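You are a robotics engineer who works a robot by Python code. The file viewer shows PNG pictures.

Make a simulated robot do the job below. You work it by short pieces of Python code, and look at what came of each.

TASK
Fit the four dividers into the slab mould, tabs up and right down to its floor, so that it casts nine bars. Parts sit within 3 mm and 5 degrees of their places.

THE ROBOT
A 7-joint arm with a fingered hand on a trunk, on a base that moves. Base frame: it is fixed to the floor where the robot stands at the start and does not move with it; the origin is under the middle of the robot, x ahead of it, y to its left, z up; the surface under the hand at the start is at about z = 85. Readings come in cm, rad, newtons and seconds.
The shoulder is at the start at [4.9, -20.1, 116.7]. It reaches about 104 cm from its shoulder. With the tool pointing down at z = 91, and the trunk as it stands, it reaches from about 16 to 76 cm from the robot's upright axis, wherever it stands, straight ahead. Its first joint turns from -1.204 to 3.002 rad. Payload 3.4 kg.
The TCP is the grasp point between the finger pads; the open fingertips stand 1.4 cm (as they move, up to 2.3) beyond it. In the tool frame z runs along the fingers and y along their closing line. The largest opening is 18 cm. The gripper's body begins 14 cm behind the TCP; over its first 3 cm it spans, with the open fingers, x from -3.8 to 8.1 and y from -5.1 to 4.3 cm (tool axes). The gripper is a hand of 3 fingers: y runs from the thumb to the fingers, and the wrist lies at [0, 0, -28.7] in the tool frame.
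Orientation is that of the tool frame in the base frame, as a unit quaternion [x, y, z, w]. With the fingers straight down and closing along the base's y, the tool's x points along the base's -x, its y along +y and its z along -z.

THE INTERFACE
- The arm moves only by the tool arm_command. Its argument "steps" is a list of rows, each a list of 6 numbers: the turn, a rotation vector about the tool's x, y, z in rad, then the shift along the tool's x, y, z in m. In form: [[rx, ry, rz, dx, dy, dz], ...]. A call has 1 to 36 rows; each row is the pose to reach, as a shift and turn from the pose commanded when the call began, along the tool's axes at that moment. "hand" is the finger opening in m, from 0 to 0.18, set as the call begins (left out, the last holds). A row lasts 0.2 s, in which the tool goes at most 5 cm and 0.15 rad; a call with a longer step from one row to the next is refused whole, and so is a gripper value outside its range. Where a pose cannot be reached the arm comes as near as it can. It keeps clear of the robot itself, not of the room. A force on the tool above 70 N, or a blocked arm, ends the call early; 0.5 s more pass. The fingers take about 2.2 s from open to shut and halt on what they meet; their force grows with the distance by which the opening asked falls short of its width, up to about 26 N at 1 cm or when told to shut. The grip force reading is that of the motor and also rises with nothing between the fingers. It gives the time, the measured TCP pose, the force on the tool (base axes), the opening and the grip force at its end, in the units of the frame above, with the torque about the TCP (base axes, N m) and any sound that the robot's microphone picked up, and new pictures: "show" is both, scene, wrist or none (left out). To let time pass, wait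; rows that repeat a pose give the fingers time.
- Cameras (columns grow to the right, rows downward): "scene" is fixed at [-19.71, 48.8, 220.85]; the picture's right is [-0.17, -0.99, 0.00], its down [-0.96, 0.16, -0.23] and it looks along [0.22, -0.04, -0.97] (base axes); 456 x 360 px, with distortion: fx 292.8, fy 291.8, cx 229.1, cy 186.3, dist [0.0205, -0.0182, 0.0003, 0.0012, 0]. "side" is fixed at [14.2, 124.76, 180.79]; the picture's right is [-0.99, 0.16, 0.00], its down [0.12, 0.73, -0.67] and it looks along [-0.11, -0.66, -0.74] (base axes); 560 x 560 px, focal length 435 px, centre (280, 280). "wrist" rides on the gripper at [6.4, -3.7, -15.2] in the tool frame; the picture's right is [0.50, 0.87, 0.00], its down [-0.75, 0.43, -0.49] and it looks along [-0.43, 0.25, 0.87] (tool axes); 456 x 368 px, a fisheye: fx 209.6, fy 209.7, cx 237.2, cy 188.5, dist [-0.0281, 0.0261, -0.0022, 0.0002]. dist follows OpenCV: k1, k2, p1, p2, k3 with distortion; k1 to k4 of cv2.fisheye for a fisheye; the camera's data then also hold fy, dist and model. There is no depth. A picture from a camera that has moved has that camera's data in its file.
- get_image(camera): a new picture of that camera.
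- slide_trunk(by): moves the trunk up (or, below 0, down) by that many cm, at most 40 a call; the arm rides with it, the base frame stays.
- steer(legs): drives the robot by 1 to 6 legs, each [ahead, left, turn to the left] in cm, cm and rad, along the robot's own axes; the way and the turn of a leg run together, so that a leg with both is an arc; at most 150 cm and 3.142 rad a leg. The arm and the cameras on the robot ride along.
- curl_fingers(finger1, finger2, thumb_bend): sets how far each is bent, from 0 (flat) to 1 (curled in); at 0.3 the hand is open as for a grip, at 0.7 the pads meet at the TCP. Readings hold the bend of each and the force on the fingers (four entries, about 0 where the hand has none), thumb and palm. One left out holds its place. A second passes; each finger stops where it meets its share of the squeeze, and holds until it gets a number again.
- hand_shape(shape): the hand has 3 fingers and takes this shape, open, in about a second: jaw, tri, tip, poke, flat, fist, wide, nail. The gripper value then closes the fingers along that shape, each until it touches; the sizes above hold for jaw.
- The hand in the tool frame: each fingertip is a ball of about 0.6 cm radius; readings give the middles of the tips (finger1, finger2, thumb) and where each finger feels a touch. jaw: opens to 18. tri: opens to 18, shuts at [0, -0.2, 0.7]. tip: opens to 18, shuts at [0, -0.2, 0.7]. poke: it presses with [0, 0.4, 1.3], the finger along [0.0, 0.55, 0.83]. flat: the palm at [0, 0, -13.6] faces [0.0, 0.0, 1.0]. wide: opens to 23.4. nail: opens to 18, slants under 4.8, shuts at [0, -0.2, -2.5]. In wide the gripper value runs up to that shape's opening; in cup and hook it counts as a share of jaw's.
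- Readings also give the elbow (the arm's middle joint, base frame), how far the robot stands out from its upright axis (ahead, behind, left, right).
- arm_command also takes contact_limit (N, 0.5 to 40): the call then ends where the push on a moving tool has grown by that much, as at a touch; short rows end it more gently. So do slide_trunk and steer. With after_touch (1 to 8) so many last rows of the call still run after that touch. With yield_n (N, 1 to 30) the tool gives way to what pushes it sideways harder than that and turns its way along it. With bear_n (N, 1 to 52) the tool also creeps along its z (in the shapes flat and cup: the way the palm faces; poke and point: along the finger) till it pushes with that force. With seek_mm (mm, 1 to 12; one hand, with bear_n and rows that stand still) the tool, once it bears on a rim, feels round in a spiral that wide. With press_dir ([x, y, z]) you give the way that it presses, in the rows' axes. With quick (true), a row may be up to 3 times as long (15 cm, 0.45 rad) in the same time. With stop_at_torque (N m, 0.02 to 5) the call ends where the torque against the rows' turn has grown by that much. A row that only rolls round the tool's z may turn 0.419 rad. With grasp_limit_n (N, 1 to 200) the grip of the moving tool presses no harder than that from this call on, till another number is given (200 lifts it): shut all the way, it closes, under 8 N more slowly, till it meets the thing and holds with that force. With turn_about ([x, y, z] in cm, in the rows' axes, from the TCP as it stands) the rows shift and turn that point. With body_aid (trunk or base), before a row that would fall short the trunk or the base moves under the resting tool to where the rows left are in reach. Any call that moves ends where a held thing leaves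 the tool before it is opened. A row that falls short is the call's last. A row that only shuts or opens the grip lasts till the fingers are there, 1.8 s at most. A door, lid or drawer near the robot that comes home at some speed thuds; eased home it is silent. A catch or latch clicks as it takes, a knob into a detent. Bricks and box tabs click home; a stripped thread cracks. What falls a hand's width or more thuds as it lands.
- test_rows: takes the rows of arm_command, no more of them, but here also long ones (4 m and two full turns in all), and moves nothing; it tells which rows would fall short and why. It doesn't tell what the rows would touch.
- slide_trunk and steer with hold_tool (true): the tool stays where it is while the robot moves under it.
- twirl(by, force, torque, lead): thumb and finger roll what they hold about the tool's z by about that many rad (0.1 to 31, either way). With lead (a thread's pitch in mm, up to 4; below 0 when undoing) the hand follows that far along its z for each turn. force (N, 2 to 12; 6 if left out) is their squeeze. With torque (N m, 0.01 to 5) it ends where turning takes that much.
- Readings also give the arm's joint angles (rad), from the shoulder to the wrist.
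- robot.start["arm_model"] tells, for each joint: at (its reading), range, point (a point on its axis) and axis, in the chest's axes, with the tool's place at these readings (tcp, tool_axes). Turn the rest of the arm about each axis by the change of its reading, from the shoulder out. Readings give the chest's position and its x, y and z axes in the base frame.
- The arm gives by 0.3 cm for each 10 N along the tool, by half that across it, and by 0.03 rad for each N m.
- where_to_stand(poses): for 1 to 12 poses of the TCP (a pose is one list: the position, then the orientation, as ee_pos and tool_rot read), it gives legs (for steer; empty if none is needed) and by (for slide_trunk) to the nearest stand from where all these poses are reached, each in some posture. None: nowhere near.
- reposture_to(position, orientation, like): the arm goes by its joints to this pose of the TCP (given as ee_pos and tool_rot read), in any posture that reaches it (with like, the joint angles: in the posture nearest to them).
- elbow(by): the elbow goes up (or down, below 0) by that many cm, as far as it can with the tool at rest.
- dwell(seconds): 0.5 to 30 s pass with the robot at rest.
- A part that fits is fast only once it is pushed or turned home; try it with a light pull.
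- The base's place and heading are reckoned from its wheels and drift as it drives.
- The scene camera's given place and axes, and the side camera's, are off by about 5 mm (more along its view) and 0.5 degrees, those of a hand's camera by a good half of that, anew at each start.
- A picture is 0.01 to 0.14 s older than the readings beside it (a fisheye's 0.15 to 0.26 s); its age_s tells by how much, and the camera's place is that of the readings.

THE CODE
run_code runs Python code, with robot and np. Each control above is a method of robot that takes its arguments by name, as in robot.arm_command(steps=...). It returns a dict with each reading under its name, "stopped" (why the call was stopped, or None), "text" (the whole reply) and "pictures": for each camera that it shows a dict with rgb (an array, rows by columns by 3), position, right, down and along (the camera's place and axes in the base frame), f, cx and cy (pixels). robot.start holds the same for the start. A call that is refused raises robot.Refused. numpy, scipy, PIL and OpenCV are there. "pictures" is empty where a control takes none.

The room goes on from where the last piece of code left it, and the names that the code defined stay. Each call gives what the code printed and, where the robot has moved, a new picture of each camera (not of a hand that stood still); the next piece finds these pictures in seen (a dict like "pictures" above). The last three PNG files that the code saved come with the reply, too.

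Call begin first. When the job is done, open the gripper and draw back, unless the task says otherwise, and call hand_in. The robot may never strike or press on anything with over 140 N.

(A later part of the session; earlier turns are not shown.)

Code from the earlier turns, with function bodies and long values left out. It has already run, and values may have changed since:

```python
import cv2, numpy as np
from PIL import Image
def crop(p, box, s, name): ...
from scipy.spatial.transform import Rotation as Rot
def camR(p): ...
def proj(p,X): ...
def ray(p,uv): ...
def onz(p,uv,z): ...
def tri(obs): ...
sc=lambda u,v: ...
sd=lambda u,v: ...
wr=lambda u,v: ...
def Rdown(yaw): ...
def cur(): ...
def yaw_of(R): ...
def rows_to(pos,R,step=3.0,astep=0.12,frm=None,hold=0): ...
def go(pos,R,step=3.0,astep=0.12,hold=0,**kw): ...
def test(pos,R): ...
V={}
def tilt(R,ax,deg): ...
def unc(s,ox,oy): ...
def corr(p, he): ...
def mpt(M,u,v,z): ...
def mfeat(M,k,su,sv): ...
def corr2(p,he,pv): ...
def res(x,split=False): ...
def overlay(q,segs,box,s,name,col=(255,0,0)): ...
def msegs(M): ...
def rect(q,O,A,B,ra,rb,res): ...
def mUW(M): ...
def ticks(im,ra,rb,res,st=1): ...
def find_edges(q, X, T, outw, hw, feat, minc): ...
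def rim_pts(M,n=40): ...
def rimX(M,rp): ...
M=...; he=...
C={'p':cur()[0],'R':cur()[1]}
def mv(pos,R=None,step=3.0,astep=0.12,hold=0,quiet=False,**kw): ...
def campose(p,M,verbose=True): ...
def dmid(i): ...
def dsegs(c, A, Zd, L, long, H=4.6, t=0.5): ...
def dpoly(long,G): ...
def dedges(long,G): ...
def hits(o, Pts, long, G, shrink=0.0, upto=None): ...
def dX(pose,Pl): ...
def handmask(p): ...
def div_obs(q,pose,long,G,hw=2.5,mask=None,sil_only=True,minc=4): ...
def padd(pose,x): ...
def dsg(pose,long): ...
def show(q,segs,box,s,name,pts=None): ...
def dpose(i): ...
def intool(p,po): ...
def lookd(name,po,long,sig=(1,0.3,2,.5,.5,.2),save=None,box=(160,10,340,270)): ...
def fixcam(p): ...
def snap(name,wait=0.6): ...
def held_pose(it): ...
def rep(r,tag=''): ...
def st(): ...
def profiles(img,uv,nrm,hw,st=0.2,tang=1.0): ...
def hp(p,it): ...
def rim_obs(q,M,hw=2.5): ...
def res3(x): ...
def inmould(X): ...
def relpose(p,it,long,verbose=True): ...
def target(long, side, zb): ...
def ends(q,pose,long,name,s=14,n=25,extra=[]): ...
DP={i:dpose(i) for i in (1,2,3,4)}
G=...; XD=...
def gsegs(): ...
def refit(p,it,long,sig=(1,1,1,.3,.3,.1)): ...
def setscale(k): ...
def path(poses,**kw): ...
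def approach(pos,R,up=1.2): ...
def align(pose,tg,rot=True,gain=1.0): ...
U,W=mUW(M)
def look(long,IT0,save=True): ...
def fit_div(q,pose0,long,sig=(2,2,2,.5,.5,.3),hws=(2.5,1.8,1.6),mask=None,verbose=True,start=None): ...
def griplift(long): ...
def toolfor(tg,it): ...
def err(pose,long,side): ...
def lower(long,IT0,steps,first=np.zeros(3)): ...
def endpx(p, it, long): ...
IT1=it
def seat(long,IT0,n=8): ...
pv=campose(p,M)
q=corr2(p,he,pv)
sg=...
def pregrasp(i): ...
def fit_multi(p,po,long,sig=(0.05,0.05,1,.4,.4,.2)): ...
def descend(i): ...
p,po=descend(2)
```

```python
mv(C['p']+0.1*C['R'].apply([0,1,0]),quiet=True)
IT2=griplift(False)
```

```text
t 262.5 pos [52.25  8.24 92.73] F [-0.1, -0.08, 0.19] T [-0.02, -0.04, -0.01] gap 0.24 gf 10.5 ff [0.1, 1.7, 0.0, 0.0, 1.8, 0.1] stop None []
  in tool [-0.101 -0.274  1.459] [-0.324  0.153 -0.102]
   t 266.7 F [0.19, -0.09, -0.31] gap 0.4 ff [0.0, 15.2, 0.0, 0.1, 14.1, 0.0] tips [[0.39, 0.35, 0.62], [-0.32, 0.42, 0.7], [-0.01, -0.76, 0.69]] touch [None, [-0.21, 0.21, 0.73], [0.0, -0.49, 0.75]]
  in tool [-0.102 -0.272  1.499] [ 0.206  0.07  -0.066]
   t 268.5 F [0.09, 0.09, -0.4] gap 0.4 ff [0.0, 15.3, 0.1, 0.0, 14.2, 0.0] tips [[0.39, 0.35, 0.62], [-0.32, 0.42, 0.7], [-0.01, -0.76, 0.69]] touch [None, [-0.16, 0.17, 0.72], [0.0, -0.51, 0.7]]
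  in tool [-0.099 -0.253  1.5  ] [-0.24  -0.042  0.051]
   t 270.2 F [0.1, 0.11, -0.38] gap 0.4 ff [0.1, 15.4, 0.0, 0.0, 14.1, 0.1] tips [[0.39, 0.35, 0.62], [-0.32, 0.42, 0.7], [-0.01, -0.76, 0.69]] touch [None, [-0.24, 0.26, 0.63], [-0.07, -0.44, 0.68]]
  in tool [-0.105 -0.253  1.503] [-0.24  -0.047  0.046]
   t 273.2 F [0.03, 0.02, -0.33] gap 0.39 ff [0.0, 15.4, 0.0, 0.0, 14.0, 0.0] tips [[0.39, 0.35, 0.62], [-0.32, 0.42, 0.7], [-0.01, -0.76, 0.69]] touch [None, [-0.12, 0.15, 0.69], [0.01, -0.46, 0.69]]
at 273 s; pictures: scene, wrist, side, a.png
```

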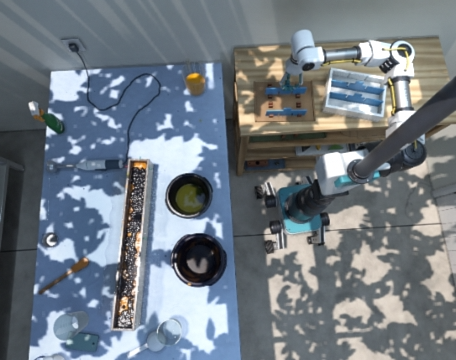

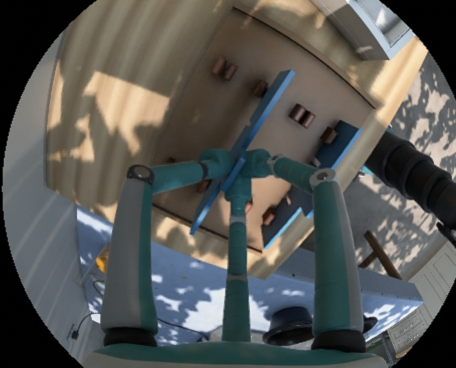

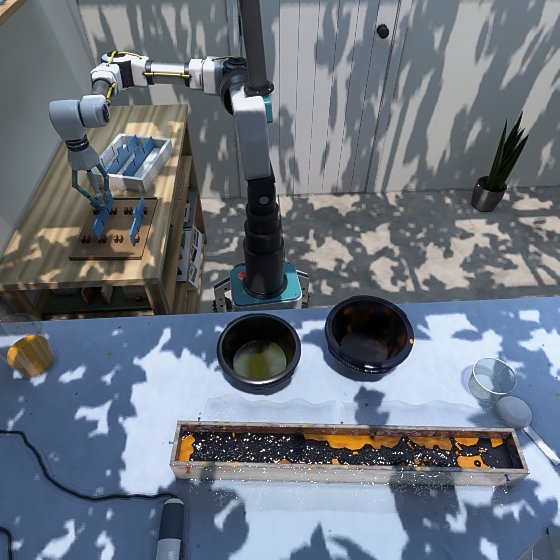

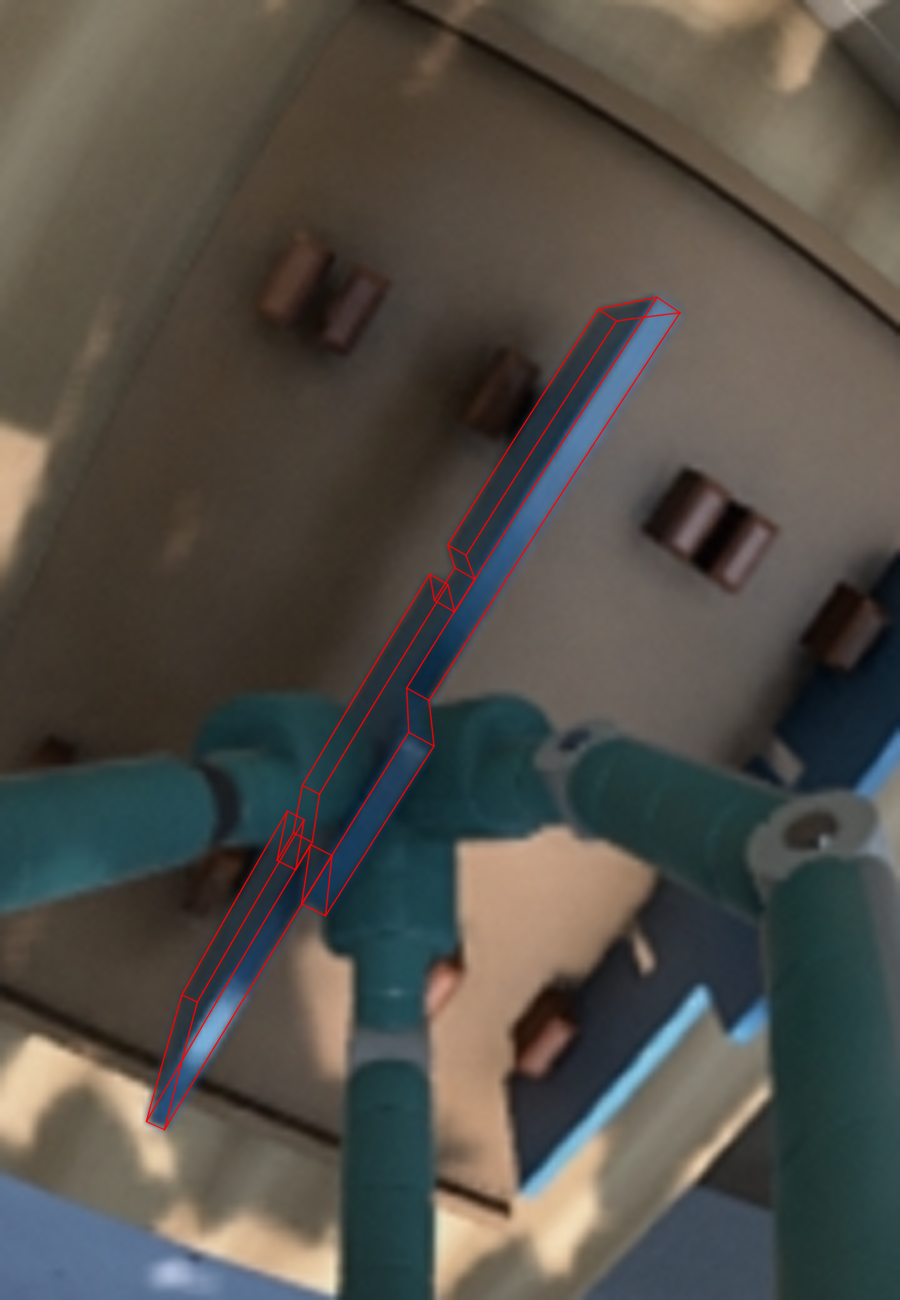

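```python
def carry(IT,side):
    r=mv([C['p'][0],C['p'][1],102.6],step=0.4)
    if r['stopped']: return
    p=snap('last'); IT=refit(p,IT,False)
    g,R=toolfor(target(False,side,1.9),IT); g=g-[0.2,-0.1,-0.1]; print(g,yaw_of(R))
    r=mv([g[0],g[1],102.6],R,step=1.15,astep=0.053)
    if r['stopped']: return
    p=snap('last'); it=refit(p,IT,False); pose,q,e=relpose(p,it,False)
    assert np.abs(err(pose,False,side)[1]).max()<0.8
    mv(g,step=0.4,contact_limit=3)
    return look(False,it)
it,pose=carry(IT2,-1); crop(V['last'],(90,0,400,300),4,'b.png')
```

```text
t 277.2 pos [ 52.15   8.35 102.4 ] F [0.2, 0.6, -0.8] T [-0.03, 0.01, 0.03] gap 0.39 gf 14.4 ff [0.0, 15.6, 0.0, 0.0, 14.1, 0.0] stop None []
  in tool [-0.11  -0.246  1.524] [-0.191  0.13   0.01 ]
[ 44.824 -29.316  99.696] [ -0.213  -0.094 -20.833]
 t 285.2 pos [ 44.93 -29.28 102.47] F [0.5, -0.6, -0.5] T [0.01, 0.01, -0.01] gap 0.38 gf 14.1 ff [0.0, 15.7, 0.1, 0.0, 14.6, 0.0] stop None []
  in tool [-0.115 -0.229  1.554] [-0.117 -0.053 -0.101]
  pv [-0.388 -0.007  0.399  0.083  0.097 -0.209] 
  bottom [-4.2   -9.653  4.613] [-4.03   9.371  4.721]  top [-4.162 -9.681  9.531] [-3.992  9.343  9.639]
 t 287.8 pos [ 44.89 -29.49  99.63] F [-0.6, 0.0, -0.1] T [-0.02, 0.02, 0.01] gap 0.38 gf 13.7 ff [0.0, 15.7, 0.1, 0.0, 14.6, 0.1] stop None []
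  in tool [-0.101 -0.245  1.478] [-0.099  0.027 -0.101]
  pv [-0.379  0.042  0.381  0.107 -0.112 -0.123] 
  bottom [-4.401 -9.582  1.893] [-4.238  9.442  1.958]  top [-4.362 -9.599  6.811] [-4.198  9.425  6.876]
  F [0.12, -0.43, -0.58] T [-0.03, 0.02, 0.01] ff [0.0, 15.7, 0.1, 0.1, 14.6, 0.1]
at 288 s; pictures: scene, wrist, side, a.png, b.png
```

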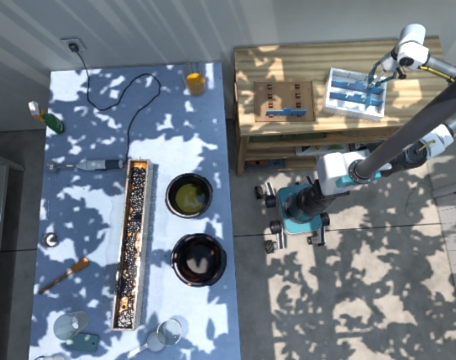

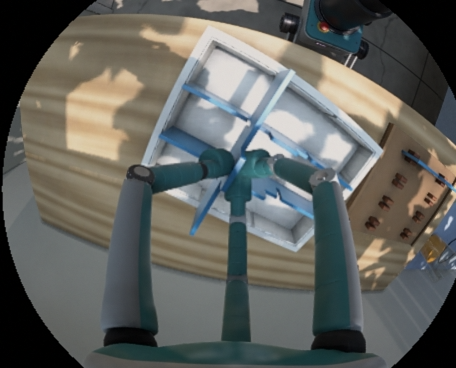

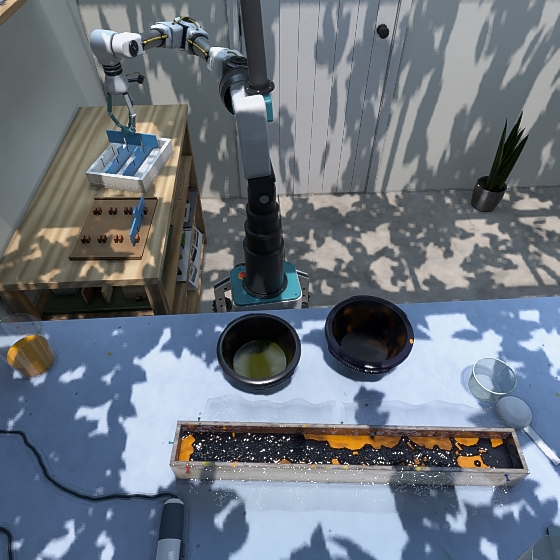

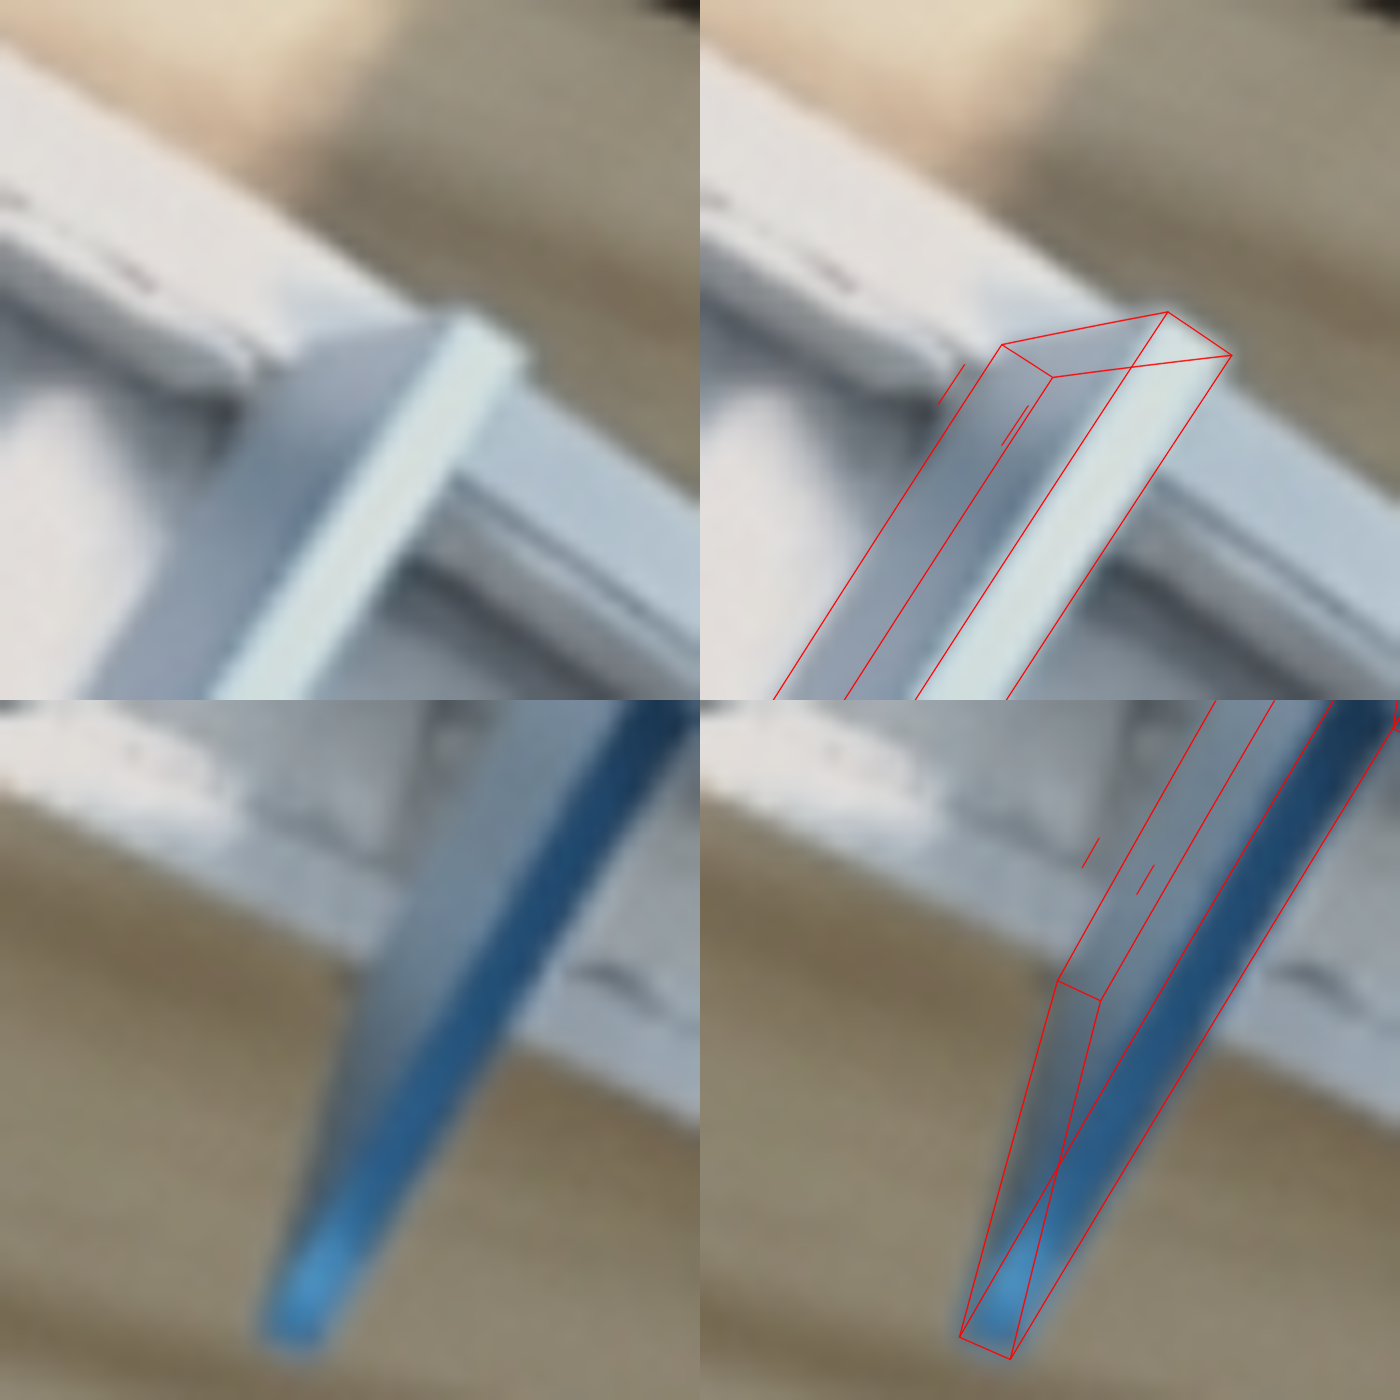

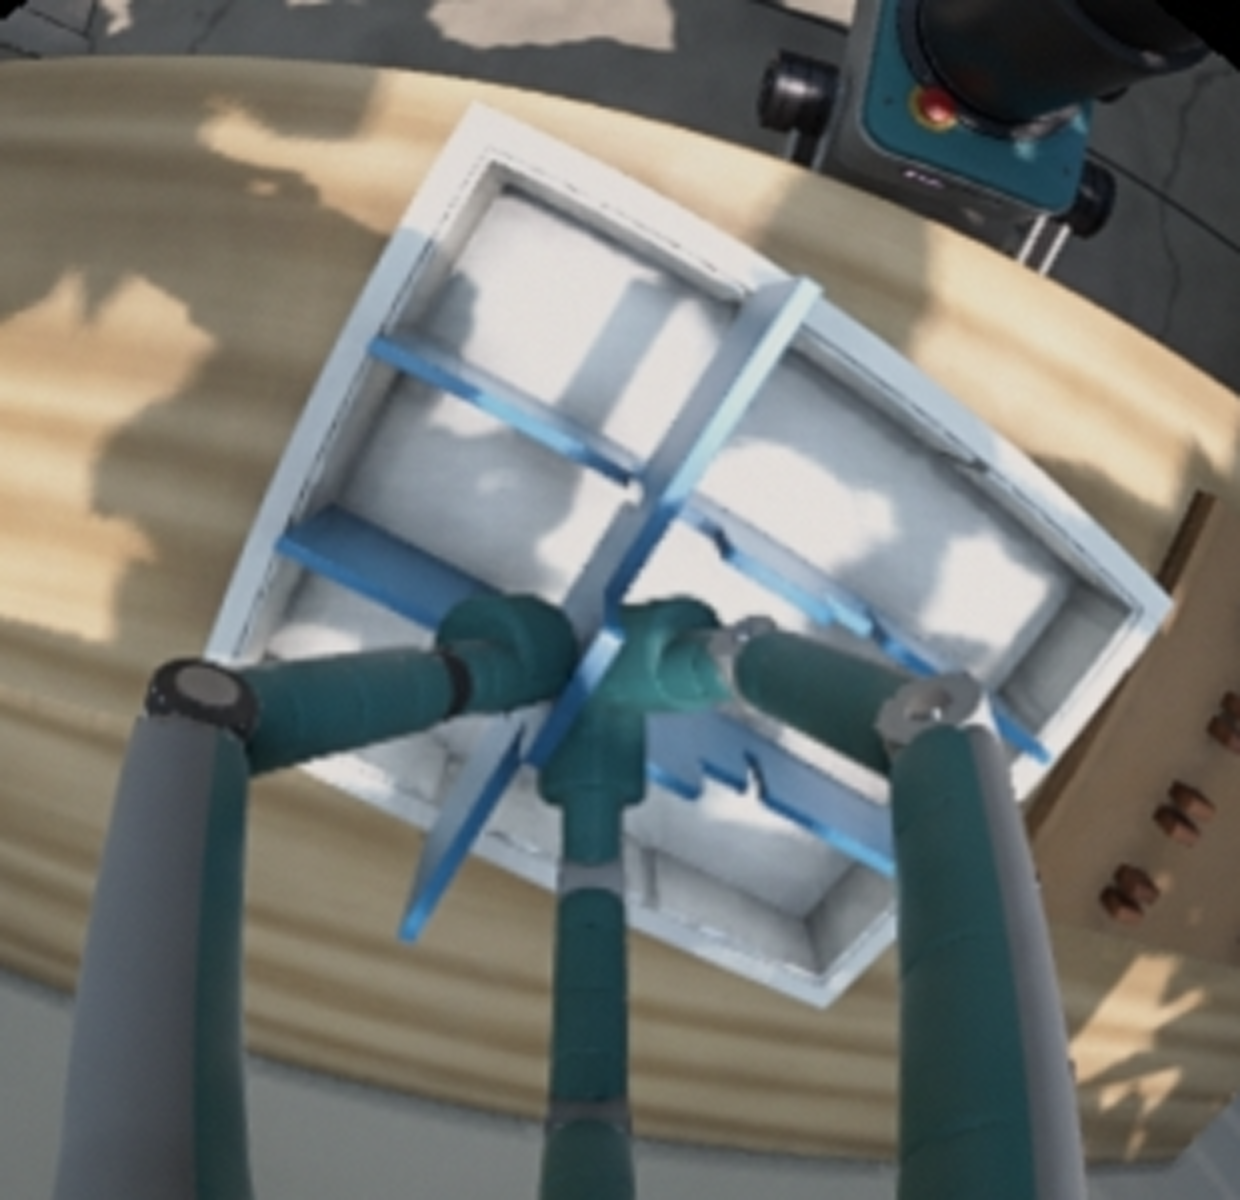

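```python
def tgt2(side,zb):
    t=target(False,side,zb); return (t[0]-0.05*W,t[1])
def fine(IT,pose,side,zb,n=4,tol=0.06):
    it=IT
    for k in range(n):
        l,s_=err(pose,False,side); print('err',l,s_)
        if abs(l+0.05)<0.08 and np.abs(s_).max()<tol and abs(inmould(pose[0])[2]-G['H']-zb)<0.2: break
        align(pose,tgt2(side,zb),rot=False,gain=0.75); it,pose=look(False,IT)
    return it,pose
IT2=it
align(pose,tgt2(-1,1.4),rot=True,gain=0.9); it,pose=look(False,IT2)
it,pose=fine(IT2,pose,-1,1.4,3)
```

```text
move [ 0.056  0.023 -0.523] [ 0.501  0.02  -0.492]
  in tool [-0.069 -0.245  1.484] [-0.19  -0.107 -0.128]
  pv [-0.078  0.051  0.117  0.189  0.105 -0.035] 
  bottom [-3.934 -9.6    1.526] [-3.997  9.425  1.539]  top [-3.962 -9.604  6.445] [-4.025  9.421  6.457]
  F [-0.22, 0.09, -0.04] T [0.04, 0.01, 0.0] ff [0.1, 15.8, 0.0, 0.0, 14.7, 0.1]
err -0.08781361784443398 [0.293 0.23 ]
  move [-0.059 -0.258 -0.133] [-0.     0.     0.189]
  in tool [-0.115 -0.248  1.479] [-0.156  0.18  -0.208]
  pv [-0.074 -0.262 -0.007  0.147  0.036 -0.132] 
  bottom [-4.221 -9.533  1.334] [-4.25   9.492  1.348]  top [-4.255 -9.536  6.252] [-4.285  9.489  6.267]
  F [0.0, 0.4, -0.44] T [0.03, -0.05, -0.02] ff [0.1, 15.9, 0.0, 0.0, 14.7, 0.0]
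err -0.020117438894945217 [ 0.007 -0.023]
at 295 s; pictures: scene, wrist, side, a.png
```

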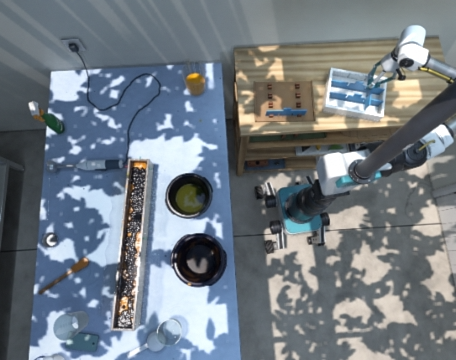

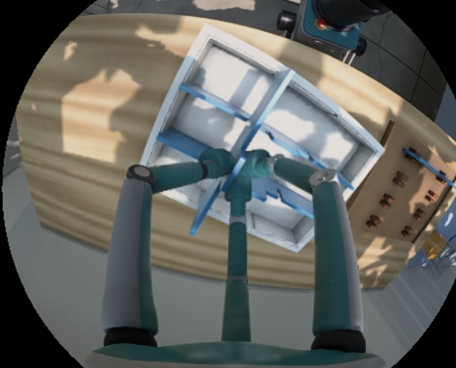

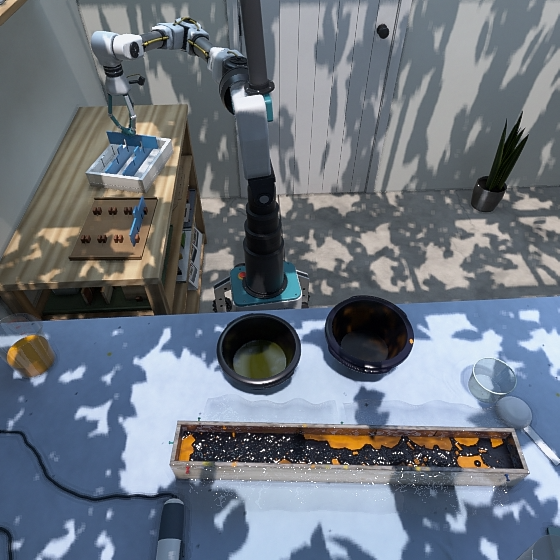

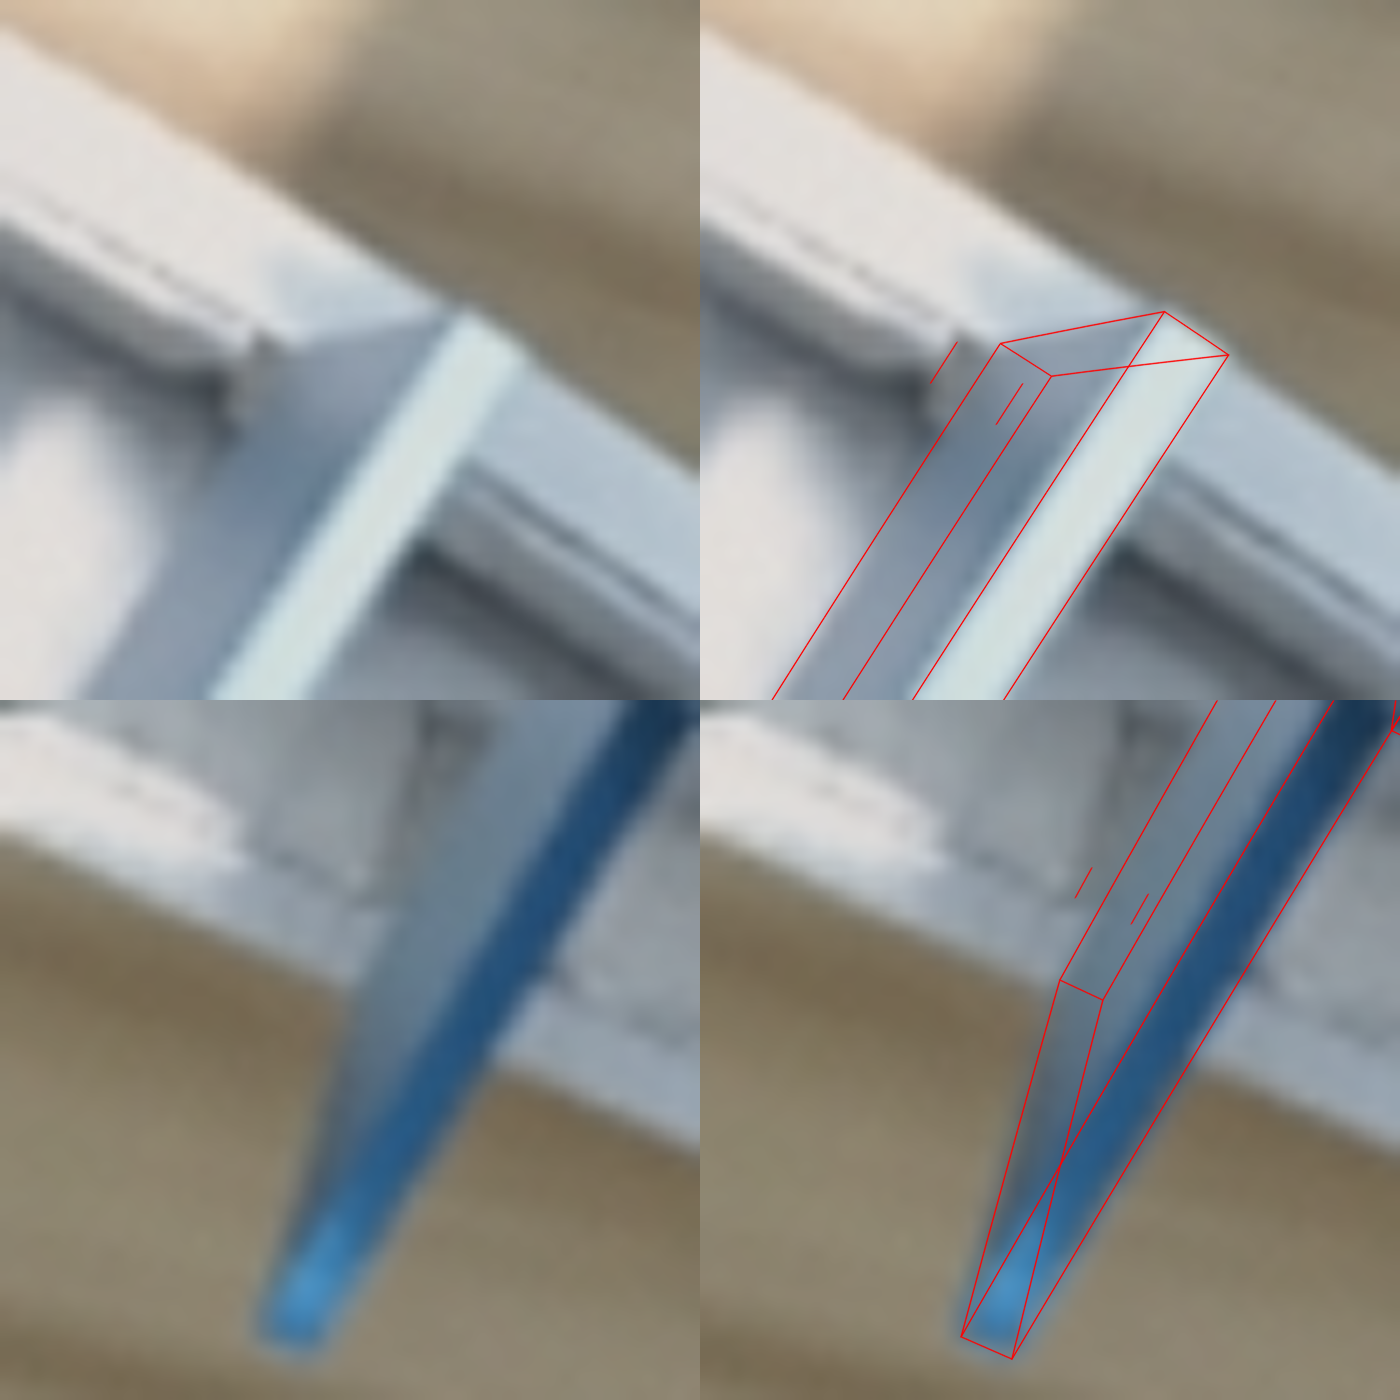

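```python
IT2=it
print(endpx(V['last'],IT2,False))
it,pose=lower(False,IT2,(1.05,)); print(err(pose,False,-1),endpx(V['last'],IT2,False))
```

```text
[0.1, -0.04]
  in tool [-0.087 -0.247  1.45 ] [-0.029  0.158 -0.103]
  pv [-0.09  -0.287 -0.022  0.103  0.043 -0.116] 
  bottom [-4.22  -9.6    0.321] [-4.289  9.425  0.352]  top [-4.243 -9.608  5.239] [-4.313  9.417  5.27 ]
  F [0.1, -0.27, -0.2] T [-0.01, -0.04, -0.01] ff [0.0, 15.9, 0.0, 0.0, 14.7, 0.0]
(np.float64(-0.08748972057551452), array([ 0.008, -0.062])) [0.14, -0.04]
at 297 s; pictures: scene, wrist, side, a.png
```

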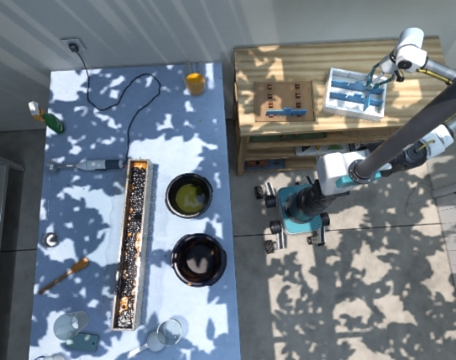

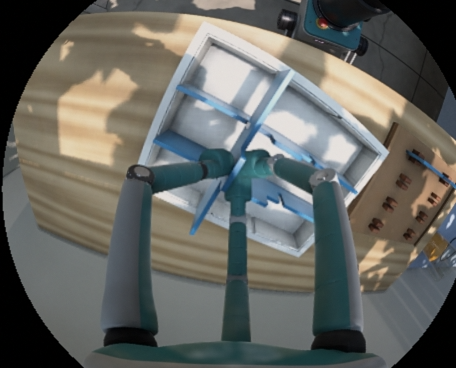

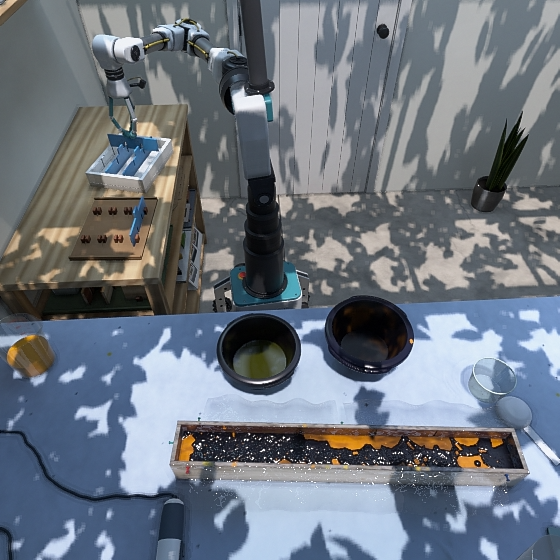

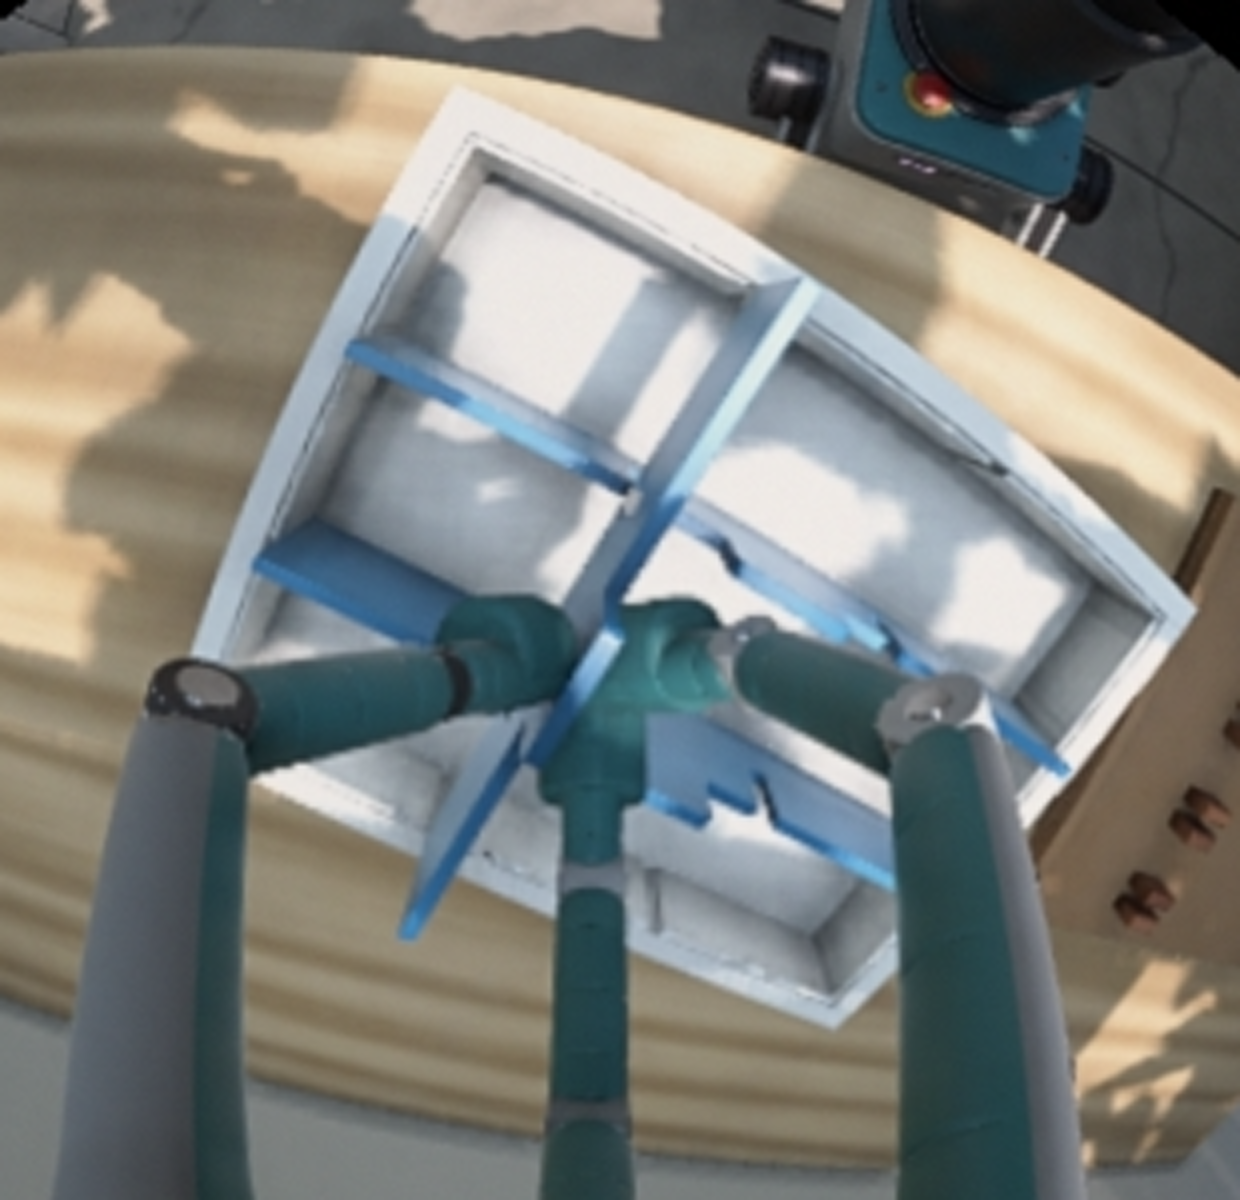

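```python
it,pose=lower(False,IT2,(0.65,),0.02*U); print(err(pose,False,-1),endpx(V['last'],IT2,False))
ends(corr2(V['last'],he,campose(V['last'],M,False)),pose,False,'b.png',extra=gsegs())
```

```text
in tool [-0.068 -0.247  1.473] [-0.011  0.029 -0.17 ]
  pv [-0.051 -0.283 -0.017  0.082  0.033 -0.08 ] 
  bottom [-4.226 -9.626 -0.335] [-4.271  9.399 -0.267]  top [-4.25  -9.644  4.584] [-4.296  9.381  4.652]
  F [0.05, -0.06, -0.55] T [-0.01, 0.0, -0.01] ff [0.0, 15.8, 0.0, 0.1, 14.7, 0.0]
(np.float64(-0.11374052074839369), array([ 0.002, -0.044])) [0.18, -0.04]
at 299 s; pictures: scene, wrist, side, a.png, b.png
```

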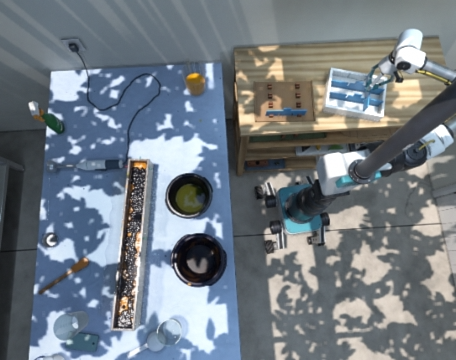

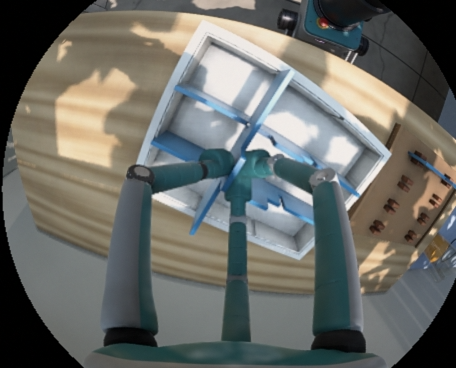

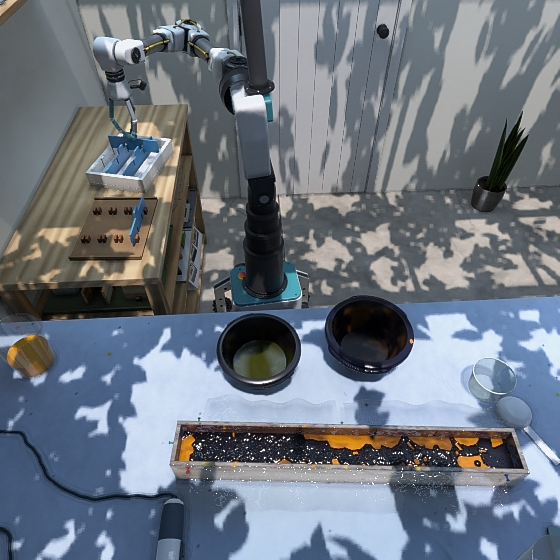

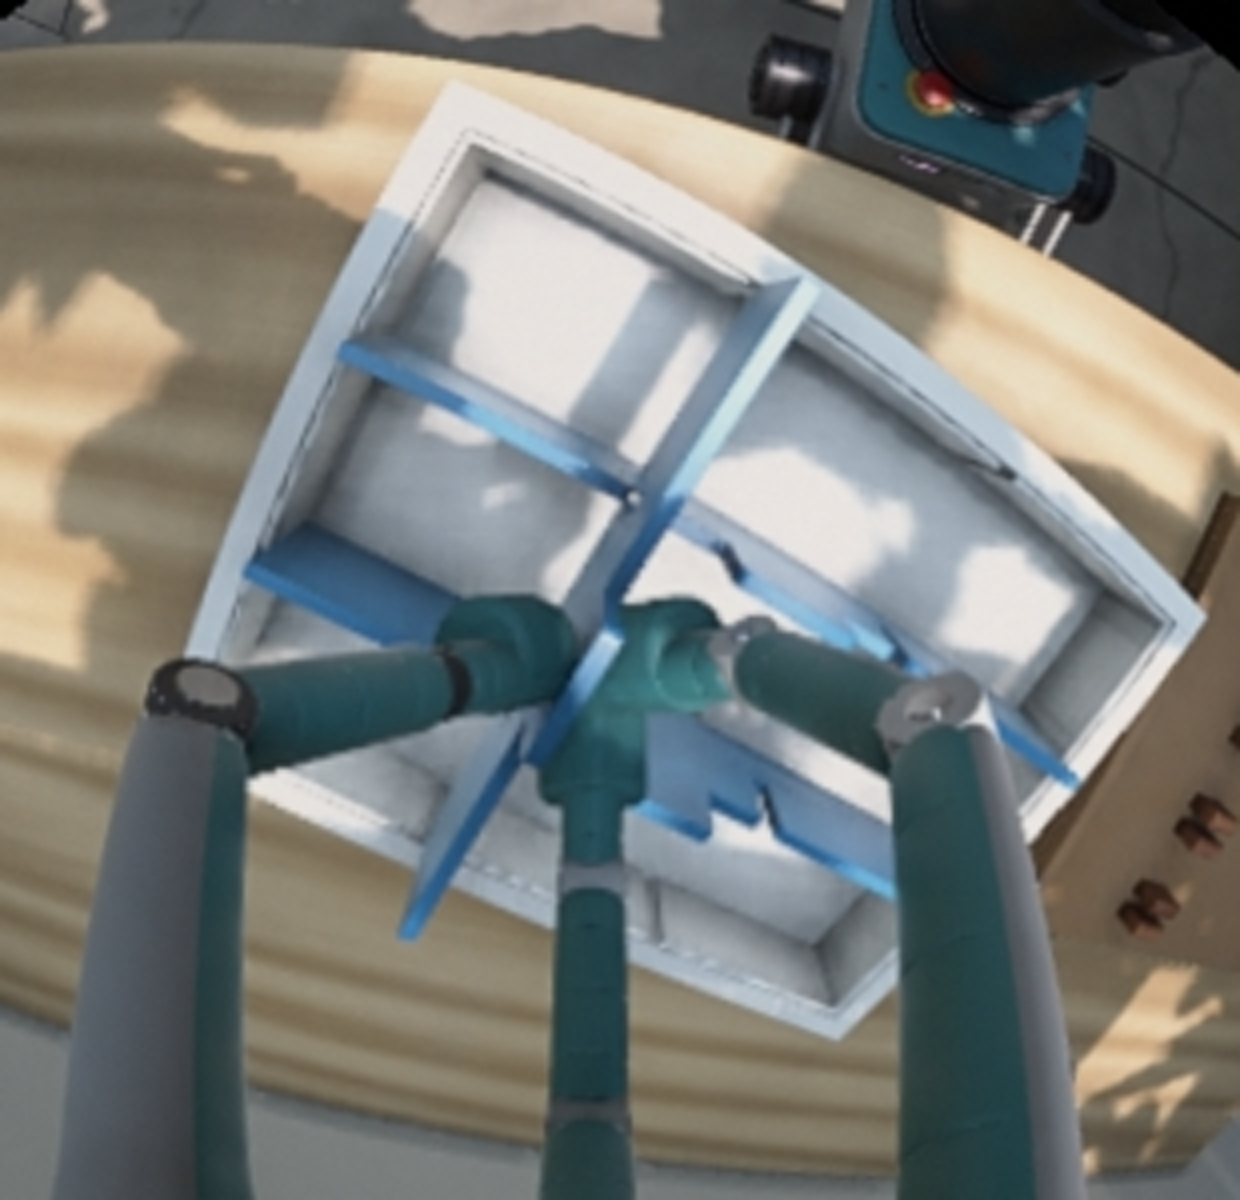

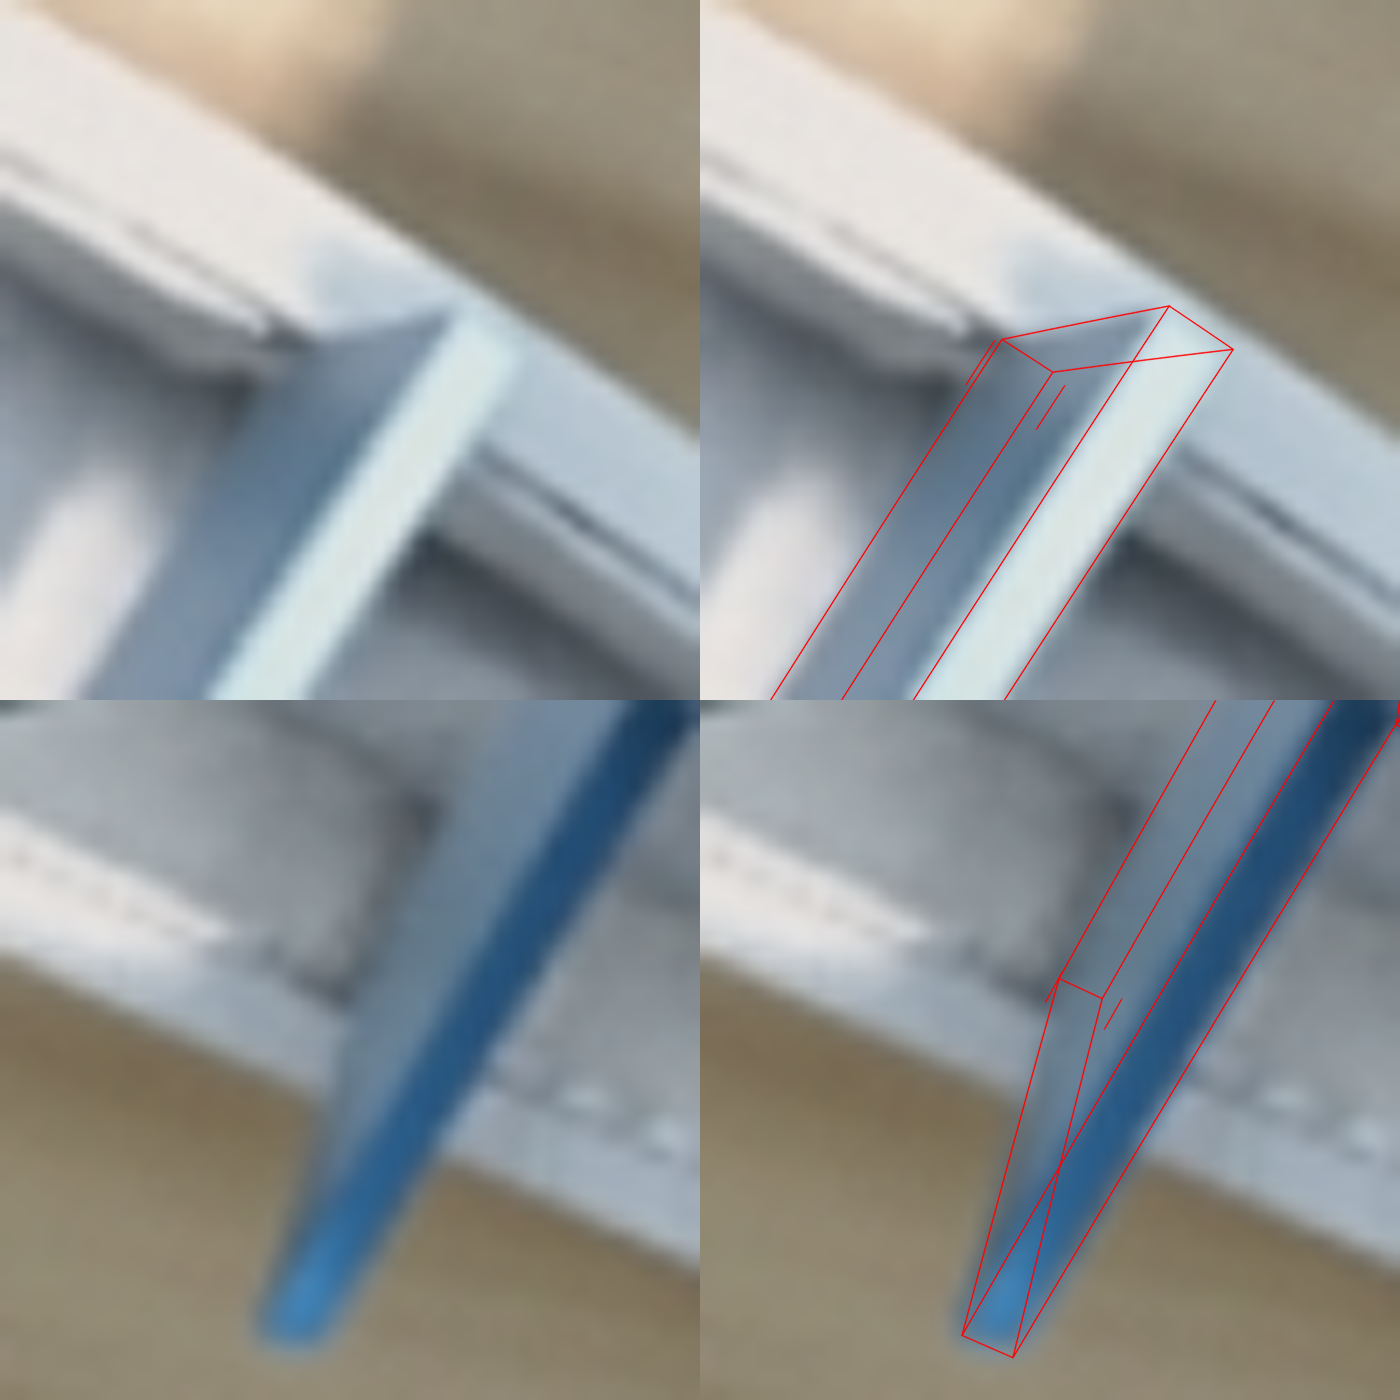

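```python
it,pose=lower(False,IT2,(0.8,0.7,0.7,0.7),0.05*W); print(err(pose,False,-1),endpx(V['last'],IT2,False))
```

```text
in tool [-0.038 -0.27   1.385] [ 0.293  0.363 -0.215]
  pv [-0.068 -0.294 -0.023  0.128  0.059 -0.097] 
  bottom [-4.242 -9.599 -1.012] [-4.275  9.426 -1.049]  top [-4.24  -9.59   3.907] [-4.273  9.435  3.869]
  F [-0.11, 0.3, -0.44] T [-0.01, 0.02, 0.0] ff [0.0, 16.0, 0.0, 0.0, 14.7, 0.0]
  in tool [-0.042 -0.303  1.387] [ 1.303  1.189 -0.323]
  pv [-0.139 -0.173 -0.021  0.24   0.143 -0.146] 
  bottom [-4.272 -9.6   -1.609] [-4.272  9.422 -1.951]  top [-4.174 -9.512  3.308] [-4.174  9.511  2.966]
  F [-0.53, -0.31, -0.42] T [-0.04, -0.02, 0.0] ff [0.0, 15.8, 0.0, 0.0, 14.9, 0.0]
halt
(np.float64(-0.08893678561441742), array([-0.045, -0.045])) [0.58, -0.14]
at 304 s; pictures: scene, wrist, side, a.png
```

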